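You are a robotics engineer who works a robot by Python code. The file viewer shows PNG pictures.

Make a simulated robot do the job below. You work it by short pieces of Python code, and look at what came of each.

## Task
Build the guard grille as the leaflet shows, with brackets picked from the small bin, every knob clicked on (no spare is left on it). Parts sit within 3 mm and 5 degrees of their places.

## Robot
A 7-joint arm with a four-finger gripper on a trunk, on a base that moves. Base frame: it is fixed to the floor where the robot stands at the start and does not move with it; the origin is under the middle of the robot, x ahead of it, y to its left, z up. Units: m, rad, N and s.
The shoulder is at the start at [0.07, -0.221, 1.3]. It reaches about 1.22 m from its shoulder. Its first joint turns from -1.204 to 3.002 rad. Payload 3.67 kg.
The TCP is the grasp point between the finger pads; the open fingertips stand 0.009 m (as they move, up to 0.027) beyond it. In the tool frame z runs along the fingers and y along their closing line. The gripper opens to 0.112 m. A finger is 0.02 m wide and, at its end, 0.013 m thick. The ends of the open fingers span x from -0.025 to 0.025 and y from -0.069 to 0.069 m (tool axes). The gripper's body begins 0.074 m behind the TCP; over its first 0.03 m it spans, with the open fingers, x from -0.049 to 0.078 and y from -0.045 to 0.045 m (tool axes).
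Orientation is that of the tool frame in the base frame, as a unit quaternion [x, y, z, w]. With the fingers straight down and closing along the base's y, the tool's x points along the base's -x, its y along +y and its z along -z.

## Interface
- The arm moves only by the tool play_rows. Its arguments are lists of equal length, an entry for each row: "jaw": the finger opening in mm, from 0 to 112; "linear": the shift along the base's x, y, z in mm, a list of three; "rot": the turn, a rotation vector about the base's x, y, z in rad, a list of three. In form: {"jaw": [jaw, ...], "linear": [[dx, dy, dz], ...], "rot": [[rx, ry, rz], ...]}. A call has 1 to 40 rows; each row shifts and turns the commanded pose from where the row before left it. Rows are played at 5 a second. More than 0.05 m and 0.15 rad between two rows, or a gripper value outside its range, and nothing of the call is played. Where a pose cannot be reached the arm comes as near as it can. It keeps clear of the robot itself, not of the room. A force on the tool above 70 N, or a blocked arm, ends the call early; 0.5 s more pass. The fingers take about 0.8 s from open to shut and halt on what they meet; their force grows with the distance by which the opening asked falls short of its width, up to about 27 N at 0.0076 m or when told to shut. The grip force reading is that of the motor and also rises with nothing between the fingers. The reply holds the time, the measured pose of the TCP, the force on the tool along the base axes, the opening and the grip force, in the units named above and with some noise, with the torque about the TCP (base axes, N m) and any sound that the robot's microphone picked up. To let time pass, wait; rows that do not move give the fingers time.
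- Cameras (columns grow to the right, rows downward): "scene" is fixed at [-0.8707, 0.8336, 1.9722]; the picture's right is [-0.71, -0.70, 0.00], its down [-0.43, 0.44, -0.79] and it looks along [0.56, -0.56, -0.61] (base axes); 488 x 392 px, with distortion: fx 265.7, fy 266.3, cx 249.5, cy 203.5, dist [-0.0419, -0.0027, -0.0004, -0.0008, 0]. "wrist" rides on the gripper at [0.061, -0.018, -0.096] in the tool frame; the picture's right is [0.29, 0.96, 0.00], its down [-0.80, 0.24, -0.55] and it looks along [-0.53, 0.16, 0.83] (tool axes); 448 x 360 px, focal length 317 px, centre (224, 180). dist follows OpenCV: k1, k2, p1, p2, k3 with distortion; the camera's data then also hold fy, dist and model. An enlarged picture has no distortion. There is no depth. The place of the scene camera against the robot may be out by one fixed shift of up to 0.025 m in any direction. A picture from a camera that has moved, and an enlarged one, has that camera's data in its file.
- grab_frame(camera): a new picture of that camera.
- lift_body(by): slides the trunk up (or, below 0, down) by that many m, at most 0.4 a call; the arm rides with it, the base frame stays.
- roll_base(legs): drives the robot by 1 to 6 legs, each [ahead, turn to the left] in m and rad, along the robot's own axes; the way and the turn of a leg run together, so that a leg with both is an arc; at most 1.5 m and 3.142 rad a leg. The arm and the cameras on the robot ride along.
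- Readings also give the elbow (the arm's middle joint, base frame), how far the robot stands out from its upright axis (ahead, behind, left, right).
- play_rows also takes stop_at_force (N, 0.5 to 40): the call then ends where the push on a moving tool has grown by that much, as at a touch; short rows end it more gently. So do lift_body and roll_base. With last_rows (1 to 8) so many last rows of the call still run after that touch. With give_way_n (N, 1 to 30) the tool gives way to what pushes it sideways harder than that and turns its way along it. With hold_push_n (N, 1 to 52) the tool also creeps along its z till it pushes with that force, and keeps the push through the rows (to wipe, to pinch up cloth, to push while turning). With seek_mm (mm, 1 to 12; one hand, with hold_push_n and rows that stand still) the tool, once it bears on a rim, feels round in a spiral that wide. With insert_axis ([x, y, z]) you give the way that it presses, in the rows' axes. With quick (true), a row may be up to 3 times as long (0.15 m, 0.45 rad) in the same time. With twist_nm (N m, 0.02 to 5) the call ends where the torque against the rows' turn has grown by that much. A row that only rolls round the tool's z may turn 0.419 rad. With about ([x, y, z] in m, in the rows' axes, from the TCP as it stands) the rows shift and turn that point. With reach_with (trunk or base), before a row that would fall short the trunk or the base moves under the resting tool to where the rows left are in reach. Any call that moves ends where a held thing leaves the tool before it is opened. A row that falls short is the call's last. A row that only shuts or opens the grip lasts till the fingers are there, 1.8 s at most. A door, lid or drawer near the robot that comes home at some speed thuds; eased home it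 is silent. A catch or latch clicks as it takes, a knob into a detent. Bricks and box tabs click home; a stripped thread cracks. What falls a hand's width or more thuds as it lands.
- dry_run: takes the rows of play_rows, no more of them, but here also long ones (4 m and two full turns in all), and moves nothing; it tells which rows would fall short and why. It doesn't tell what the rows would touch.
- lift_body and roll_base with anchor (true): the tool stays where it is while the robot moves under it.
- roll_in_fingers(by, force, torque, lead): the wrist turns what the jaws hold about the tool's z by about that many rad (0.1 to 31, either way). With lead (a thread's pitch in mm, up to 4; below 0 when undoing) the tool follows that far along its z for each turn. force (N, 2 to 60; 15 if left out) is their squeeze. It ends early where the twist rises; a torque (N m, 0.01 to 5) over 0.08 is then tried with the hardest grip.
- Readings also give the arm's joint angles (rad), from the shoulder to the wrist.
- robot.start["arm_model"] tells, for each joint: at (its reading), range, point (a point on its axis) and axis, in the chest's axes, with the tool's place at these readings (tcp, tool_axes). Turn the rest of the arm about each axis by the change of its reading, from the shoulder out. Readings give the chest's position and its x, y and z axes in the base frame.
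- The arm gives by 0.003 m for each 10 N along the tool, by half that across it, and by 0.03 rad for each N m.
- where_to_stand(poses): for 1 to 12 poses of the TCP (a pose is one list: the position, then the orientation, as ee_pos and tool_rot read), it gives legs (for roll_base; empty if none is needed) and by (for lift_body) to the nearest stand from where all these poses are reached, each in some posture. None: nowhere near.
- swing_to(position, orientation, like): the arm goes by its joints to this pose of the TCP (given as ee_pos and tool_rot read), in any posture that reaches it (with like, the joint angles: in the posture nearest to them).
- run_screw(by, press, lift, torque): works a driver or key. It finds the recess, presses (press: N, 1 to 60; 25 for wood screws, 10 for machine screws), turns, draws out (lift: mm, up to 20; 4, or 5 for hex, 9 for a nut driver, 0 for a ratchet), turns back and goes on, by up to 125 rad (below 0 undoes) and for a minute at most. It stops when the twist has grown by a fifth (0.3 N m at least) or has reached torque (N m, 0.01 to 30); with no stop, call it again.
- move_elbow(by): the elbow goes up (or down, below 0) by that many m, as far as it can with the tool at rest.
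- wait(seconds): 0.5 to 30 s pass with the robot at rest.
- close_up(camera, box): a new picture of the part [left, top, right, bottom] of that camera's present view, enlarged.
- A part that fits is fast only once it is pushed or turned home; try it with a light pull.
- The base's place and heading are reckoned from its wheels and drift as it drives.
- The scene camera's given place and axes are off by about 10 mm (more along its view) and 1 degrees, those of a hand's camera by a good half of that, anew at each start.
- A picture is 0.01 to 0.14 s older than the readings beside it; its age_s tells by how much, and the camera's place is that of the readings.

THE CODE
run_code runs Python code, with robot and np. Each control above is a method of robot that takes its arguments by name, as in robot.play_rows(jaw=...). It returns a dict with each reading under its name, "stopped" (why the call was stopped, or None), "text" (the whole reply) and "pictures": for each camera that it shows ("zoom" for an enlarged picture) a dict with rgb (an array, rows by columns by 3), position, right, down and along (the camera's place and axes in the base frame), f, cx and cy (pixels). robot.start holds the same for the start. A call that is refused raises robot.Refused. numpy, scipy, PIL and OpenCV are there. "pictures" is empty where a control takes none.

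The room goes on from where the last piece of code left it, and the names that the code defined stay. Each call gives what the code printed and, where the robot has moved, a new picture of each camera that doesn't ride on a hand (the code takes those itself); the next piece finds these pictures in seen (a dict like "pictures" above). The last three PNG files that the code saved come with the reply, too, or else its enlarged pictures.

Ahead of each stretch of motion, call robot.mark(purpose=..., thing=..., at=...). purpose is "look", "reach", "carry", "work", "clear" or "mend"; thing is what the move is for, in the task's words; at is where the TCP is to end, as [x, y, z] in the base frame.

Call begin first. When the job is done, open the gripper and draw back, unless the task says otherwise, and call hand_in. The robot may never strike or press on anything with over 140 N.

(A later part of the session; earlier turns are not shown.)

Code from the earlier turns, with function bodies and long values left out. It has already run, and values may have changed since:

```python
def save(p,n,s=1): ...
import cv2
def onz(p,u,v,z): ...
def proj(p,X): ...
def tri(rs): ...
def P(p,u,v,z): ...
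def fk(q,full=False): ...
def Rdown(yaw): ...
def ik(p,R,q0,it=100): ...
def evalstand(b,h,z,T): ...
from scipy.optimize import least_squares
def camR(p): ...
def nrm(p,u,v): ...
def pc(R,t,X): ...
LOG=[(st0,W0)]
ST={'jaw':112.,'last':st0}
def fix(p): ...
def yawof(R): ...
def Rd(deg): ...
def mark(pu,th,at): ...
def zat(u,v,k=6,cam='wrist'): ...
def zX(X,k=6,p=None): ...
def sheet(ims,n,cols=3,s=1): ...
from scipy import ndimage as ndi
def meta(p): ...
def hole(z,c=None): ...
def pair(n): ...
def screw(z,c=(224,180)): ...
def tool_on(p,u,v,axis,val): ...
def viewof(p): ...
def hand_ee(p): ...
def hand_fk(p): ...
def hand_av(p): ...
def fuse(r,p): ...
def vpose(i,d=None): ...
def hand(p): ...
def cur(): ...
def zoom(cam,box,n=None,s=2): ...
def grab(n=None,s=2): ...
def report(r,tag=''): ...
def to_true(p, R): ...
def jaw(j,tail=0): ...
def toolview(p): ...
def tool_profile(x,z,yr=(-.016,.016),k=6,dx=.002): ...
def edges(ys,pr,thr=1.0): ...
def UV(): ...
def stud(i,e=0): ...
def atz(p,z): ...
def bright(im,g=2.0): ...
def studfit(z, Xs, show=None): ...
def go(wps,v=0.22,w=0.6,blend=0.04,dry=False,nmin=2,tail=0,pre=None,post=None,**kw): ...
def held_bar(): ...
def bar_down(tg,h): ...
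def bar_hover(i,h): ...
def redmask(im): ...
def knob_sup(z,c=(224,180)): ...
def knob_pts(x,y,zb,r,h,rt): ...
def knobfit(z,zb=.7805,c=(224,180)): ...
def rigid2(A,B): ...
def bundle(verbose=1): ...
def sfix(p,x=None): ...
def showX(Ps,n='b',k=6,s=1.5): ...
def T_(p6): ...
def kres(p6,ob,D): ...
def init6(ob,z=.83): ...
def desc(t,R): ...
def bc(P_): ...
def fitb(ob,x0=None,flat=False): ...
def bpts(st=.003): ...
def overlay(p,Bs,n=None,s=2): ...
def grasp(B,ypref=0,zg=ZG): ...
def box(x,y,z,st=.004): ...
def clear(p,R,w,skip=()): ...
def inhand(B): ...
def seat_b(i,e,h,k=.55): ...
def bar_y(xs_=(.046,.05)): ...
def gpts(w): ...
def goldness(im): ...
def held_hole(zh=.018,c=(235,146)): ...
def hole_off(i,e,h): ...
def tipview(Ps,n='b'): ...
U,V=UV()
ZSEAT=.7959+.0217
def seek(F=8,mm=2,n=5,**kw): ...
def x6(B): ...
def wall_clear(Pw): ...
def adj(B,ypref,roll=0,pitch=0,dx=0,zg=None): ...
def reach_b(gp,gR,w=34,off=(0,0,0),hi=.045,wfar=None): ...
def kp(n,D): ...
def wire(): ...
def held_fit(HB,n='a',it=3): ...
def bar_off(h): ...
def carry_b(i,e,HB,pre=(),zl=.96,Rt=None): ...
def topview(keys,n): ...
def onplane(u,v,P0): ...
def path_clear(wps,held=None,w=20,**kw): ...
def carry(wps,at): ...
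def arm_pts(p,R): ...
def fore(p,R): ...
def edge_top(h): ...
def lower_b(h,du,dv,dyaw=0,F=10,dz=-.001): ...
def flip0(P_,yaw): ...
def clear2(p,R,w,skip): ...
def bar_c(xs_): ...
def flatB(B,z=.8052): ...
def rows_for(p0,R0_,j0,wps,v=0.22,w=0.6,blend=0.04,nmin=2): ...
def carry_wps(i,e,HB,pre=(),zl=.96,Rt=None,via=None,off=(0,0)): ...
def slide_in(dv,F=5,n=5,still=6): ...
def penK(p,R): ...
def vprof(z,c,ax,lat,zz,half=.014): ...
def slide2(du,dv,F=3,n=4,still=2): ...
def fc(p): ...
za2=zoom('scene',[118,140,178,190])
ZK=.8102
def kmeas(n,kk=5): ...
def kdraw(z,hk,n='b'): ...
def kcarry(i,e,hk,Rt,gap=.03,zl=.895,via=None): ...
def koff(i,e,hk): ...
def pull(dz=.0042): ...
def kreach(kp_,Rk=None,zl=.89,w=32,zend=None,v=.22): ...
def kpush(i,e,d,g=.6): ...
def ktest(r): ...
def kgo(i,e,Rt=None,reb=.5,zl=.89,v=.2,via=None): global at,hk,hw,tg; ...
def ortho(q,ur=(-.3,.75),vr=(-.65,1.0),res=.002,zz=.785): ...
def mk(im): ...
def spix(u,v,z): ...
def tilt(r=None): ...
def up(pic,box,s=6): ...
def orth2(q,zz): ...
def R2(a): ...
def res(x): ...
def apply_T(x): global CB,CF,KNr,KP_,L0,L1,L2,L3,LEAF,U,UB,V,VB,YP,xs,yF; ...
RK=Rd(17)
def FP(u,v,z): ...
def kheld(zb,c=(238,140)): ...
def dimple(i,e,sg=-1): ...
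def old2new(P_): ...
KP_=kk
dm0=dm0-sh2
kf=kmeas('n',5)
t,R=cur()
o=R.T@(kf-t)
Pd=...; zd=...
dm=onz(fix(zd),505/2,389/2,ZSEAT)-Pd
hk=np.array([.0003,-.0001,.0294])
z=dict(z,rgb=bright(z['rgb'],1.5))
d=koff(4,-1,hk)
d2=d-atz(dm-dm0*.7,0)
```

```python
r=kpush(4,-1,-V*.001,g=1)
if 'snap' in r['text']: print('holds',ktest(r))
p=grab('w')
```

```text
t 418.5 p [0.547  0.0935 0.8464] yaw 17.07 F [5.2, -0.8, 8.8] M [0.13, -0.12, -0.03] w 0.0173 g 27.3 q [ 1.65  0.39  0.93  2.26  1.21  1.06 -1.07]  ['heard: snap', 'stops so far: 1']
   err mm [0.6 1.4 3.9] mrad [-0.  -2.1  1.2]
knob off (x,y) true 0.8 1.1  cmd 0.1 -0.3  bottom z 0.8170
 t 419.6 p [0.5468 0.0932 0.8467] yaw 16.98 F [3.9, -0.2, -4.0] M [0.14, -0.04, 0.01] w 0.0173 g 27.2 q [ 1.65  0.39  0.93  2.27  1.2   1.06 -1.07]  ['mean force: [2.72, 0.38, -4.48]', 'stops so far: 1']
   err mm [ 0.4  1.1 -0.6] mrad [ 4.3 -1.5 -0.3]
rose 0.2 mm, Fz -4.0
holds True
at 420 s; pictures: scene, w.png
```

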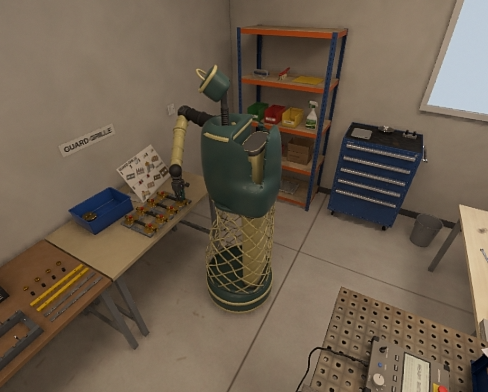

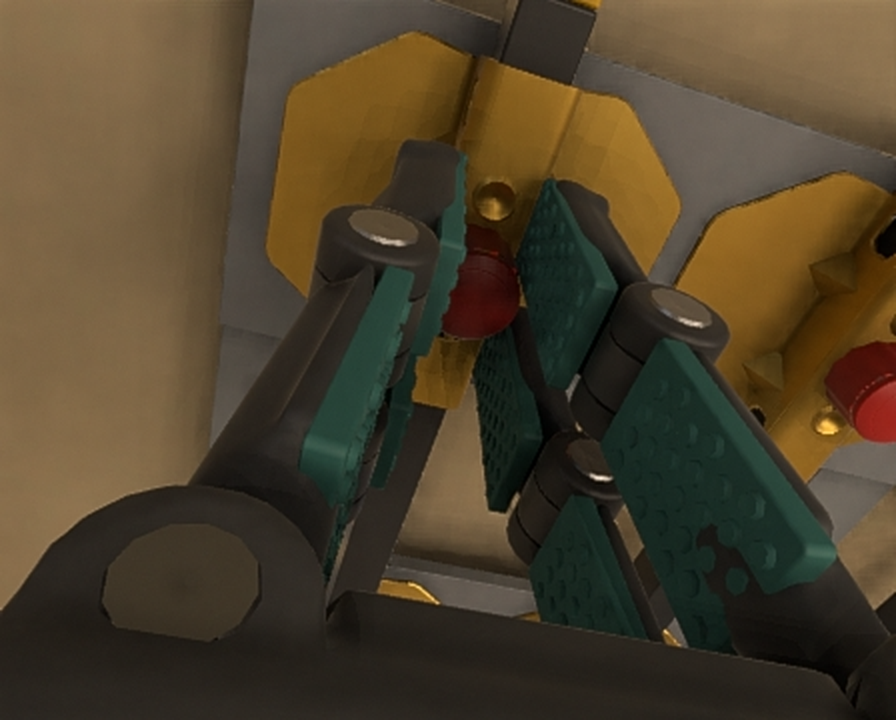

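```python
p0=ST['cp'].copy();pe=FP(-.08,-.27,1.04)
mark('clear','knob',pe);r=jaw(34)
r=go([(atz(p0,.885),ST['cR'],40),(pe,ST['cR'],100)],v=.2,w=.6,blend=.03);tilt()
p=grab('w')
sc=zoom('scene',[118,184,198,242]);save(dict(sc,rgb=bright(sc['rgb'],1.4)),'b',2.4)
print([(L_[0]['time'],[l for l in L_[0]['text'].split('\n') if l.startswith('heard')]) for L_ in LOG if 'heard' in L_[0]['text']])
```

```text
t 420.7 p [0.5466 0.0931 0.846 ] yaw 16.85 F [0.1, 1.0, 0.7] M [0.0, -0.03, 0.01] w 0.0345 g 0.1 q [ 1.65  0.4   0.93  2.27  1.19  1.06 -1.07]  ['mean force: [0.01, -0.18, 0.34]', 'stops so far: 1']
 t 423.3 p [ 0.5886 -0.011   1.0408] yaw 16.96 F [0.4, 0.6, 0.4] M [-0.01, 0.03, 0.03] w 0.1 g 0.0 q [ 2.02  0.74  1.01  2.5   1.57  1.16 -1.35]  ['stops so far: 1']
   err mm [1.1 1.8 0.8] mrad [ 2.2 -2.9 -0.7]
   tilt deg 0.04 out [0.523, 0.28, 0.3, 0.644] elbow [0.7681, -0.4121, 1.4488] chest [0.1437, -0.091, 1.2949]
[(272.2, ['heard: snap']), (283.6, ['heard: snap']), (284.9, ['heard: pop']), (288.0, ['heard: snap']), (301.1, ['heard: snap']), (313.3, ['heard: snap']), (325.9, ['heard: snap']), (385.0, ['heard: snap']), (404.4, ['heard: snap']), (418.5, ['heard: snap'])]
at 423 s; pictures: scene, w.png, b.png
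```

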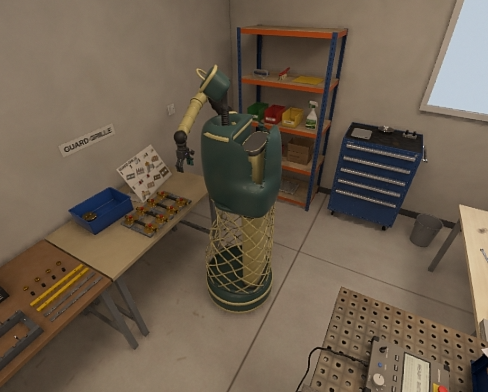

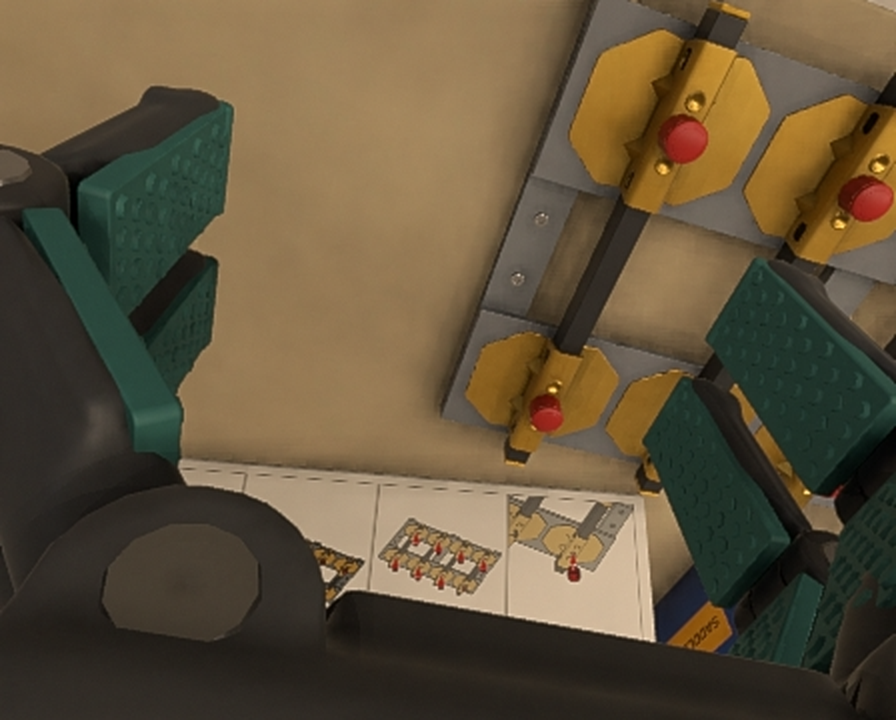

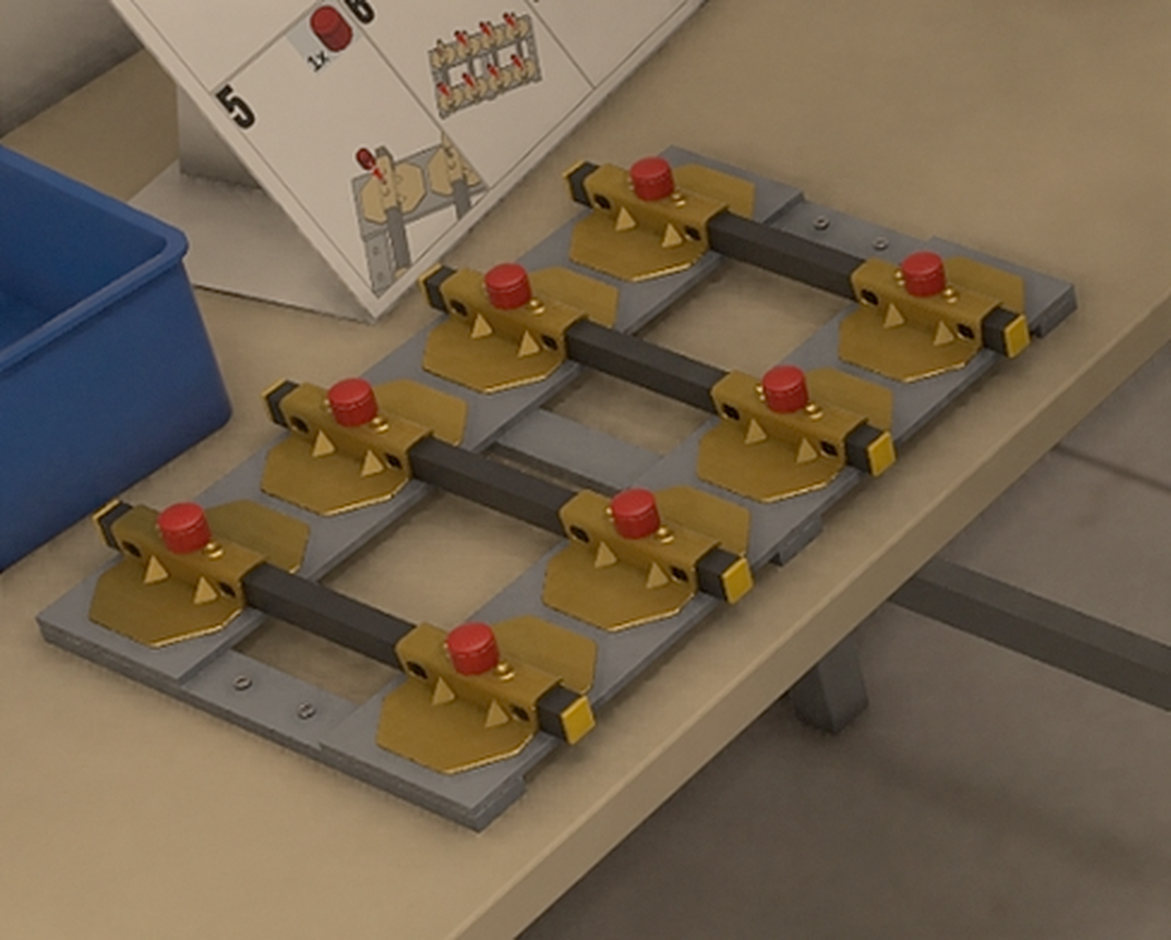

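```python
m=ndi.binary_fill_holes(redmask(sc['rgb']));lab,n=ndi.label(m)
cs=[np.array(ndi.center_of_mass(lab==i))[::-1]+.5 for i in range(1,n+1) if (lab==i).sum()>150 and ndi.center_of_mass(lab==i)[0]>50];print(len(cs))
q=sfix(sc);Pw=np.array([onz(q,*c,ZSEAT+.0075)[:2] for c in cs]);S_=np.array([stud(i,e)[:2] for i in(1,2,3,4) for e in(1,-1)])
Pm=np.array([old2new(np.r_[p_,0])[:2] for p_ in Pw]);idx=[np.argmin(np.linalg.norm(Pm-s_,axis=1)) for s_ in S_];Pm=Pm[idx]
s=least_squares(lambda x:((Pm-Pm.mean(0))@R2(x[2]).T+Pm.mean(0)+x[:2]-S_).ravel()*1e3,[0,0,0]);print('knob residuals mm',np.round(np.linalg.norm(s.fun.reshape(-1,2),axis=1),2))
s2=zoom('scene',[118,140,178,190]);g=lambda im:cv2.cvtColor(im,cv2.COLOR_RGB2GRAY).astype(np.float32)
print('leaflet shift px',cv2.phaseCorrelate(g(za2['rgb'])[60:330,20:330],g(s2['rgb'])[60:330,20:330]))
first=robot.start['pictures']['scene']['rgb'];now=robot.grab_frame(camera='scene')['pictures']['scene']['rgb']
print('bin shift px',cv2.phaseCorrelate(g(first)[186:236,66:122],g(now)[186:236,66:122]))
sheet([cv2.resize(bright(im[130:260,50:210],1.3),None,fx=5,fy=5,interpolation=cv2.INTER_CUBIC) for im in(first,now)],'c',2,1)
```

```text
8
knob residuals mm [0.14 1.28 0.47 0.91 0.76 0.24 1.08 0.31]
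leaflet shift px ((-0.18193662078363104, -0.06444265283289496), 1.0033826608128018)
bin shift px ((0.16494186607467398, -0.0824127430221786), 0.71174733013163)
at 423 s; pictures: c.png
```

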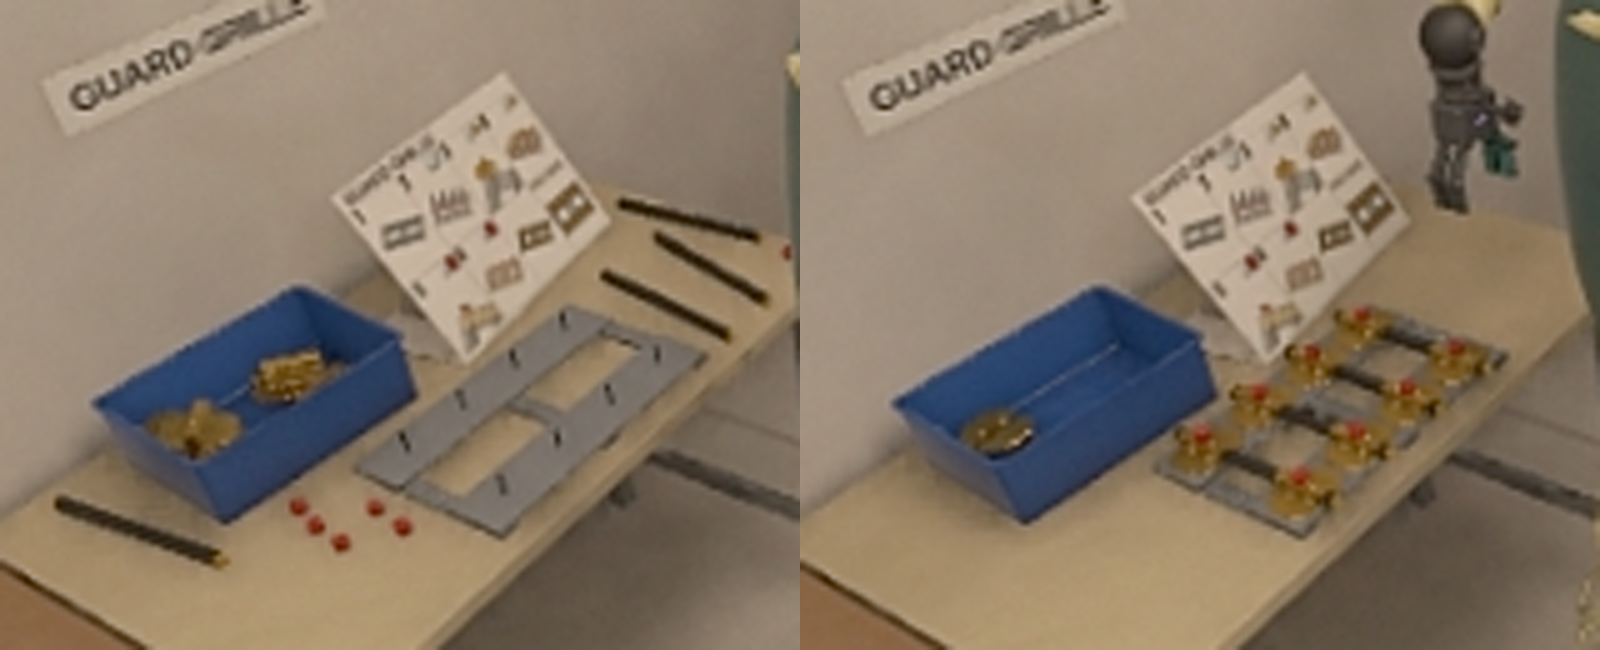

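Request:
hand_in()

```text
Handed in.
```

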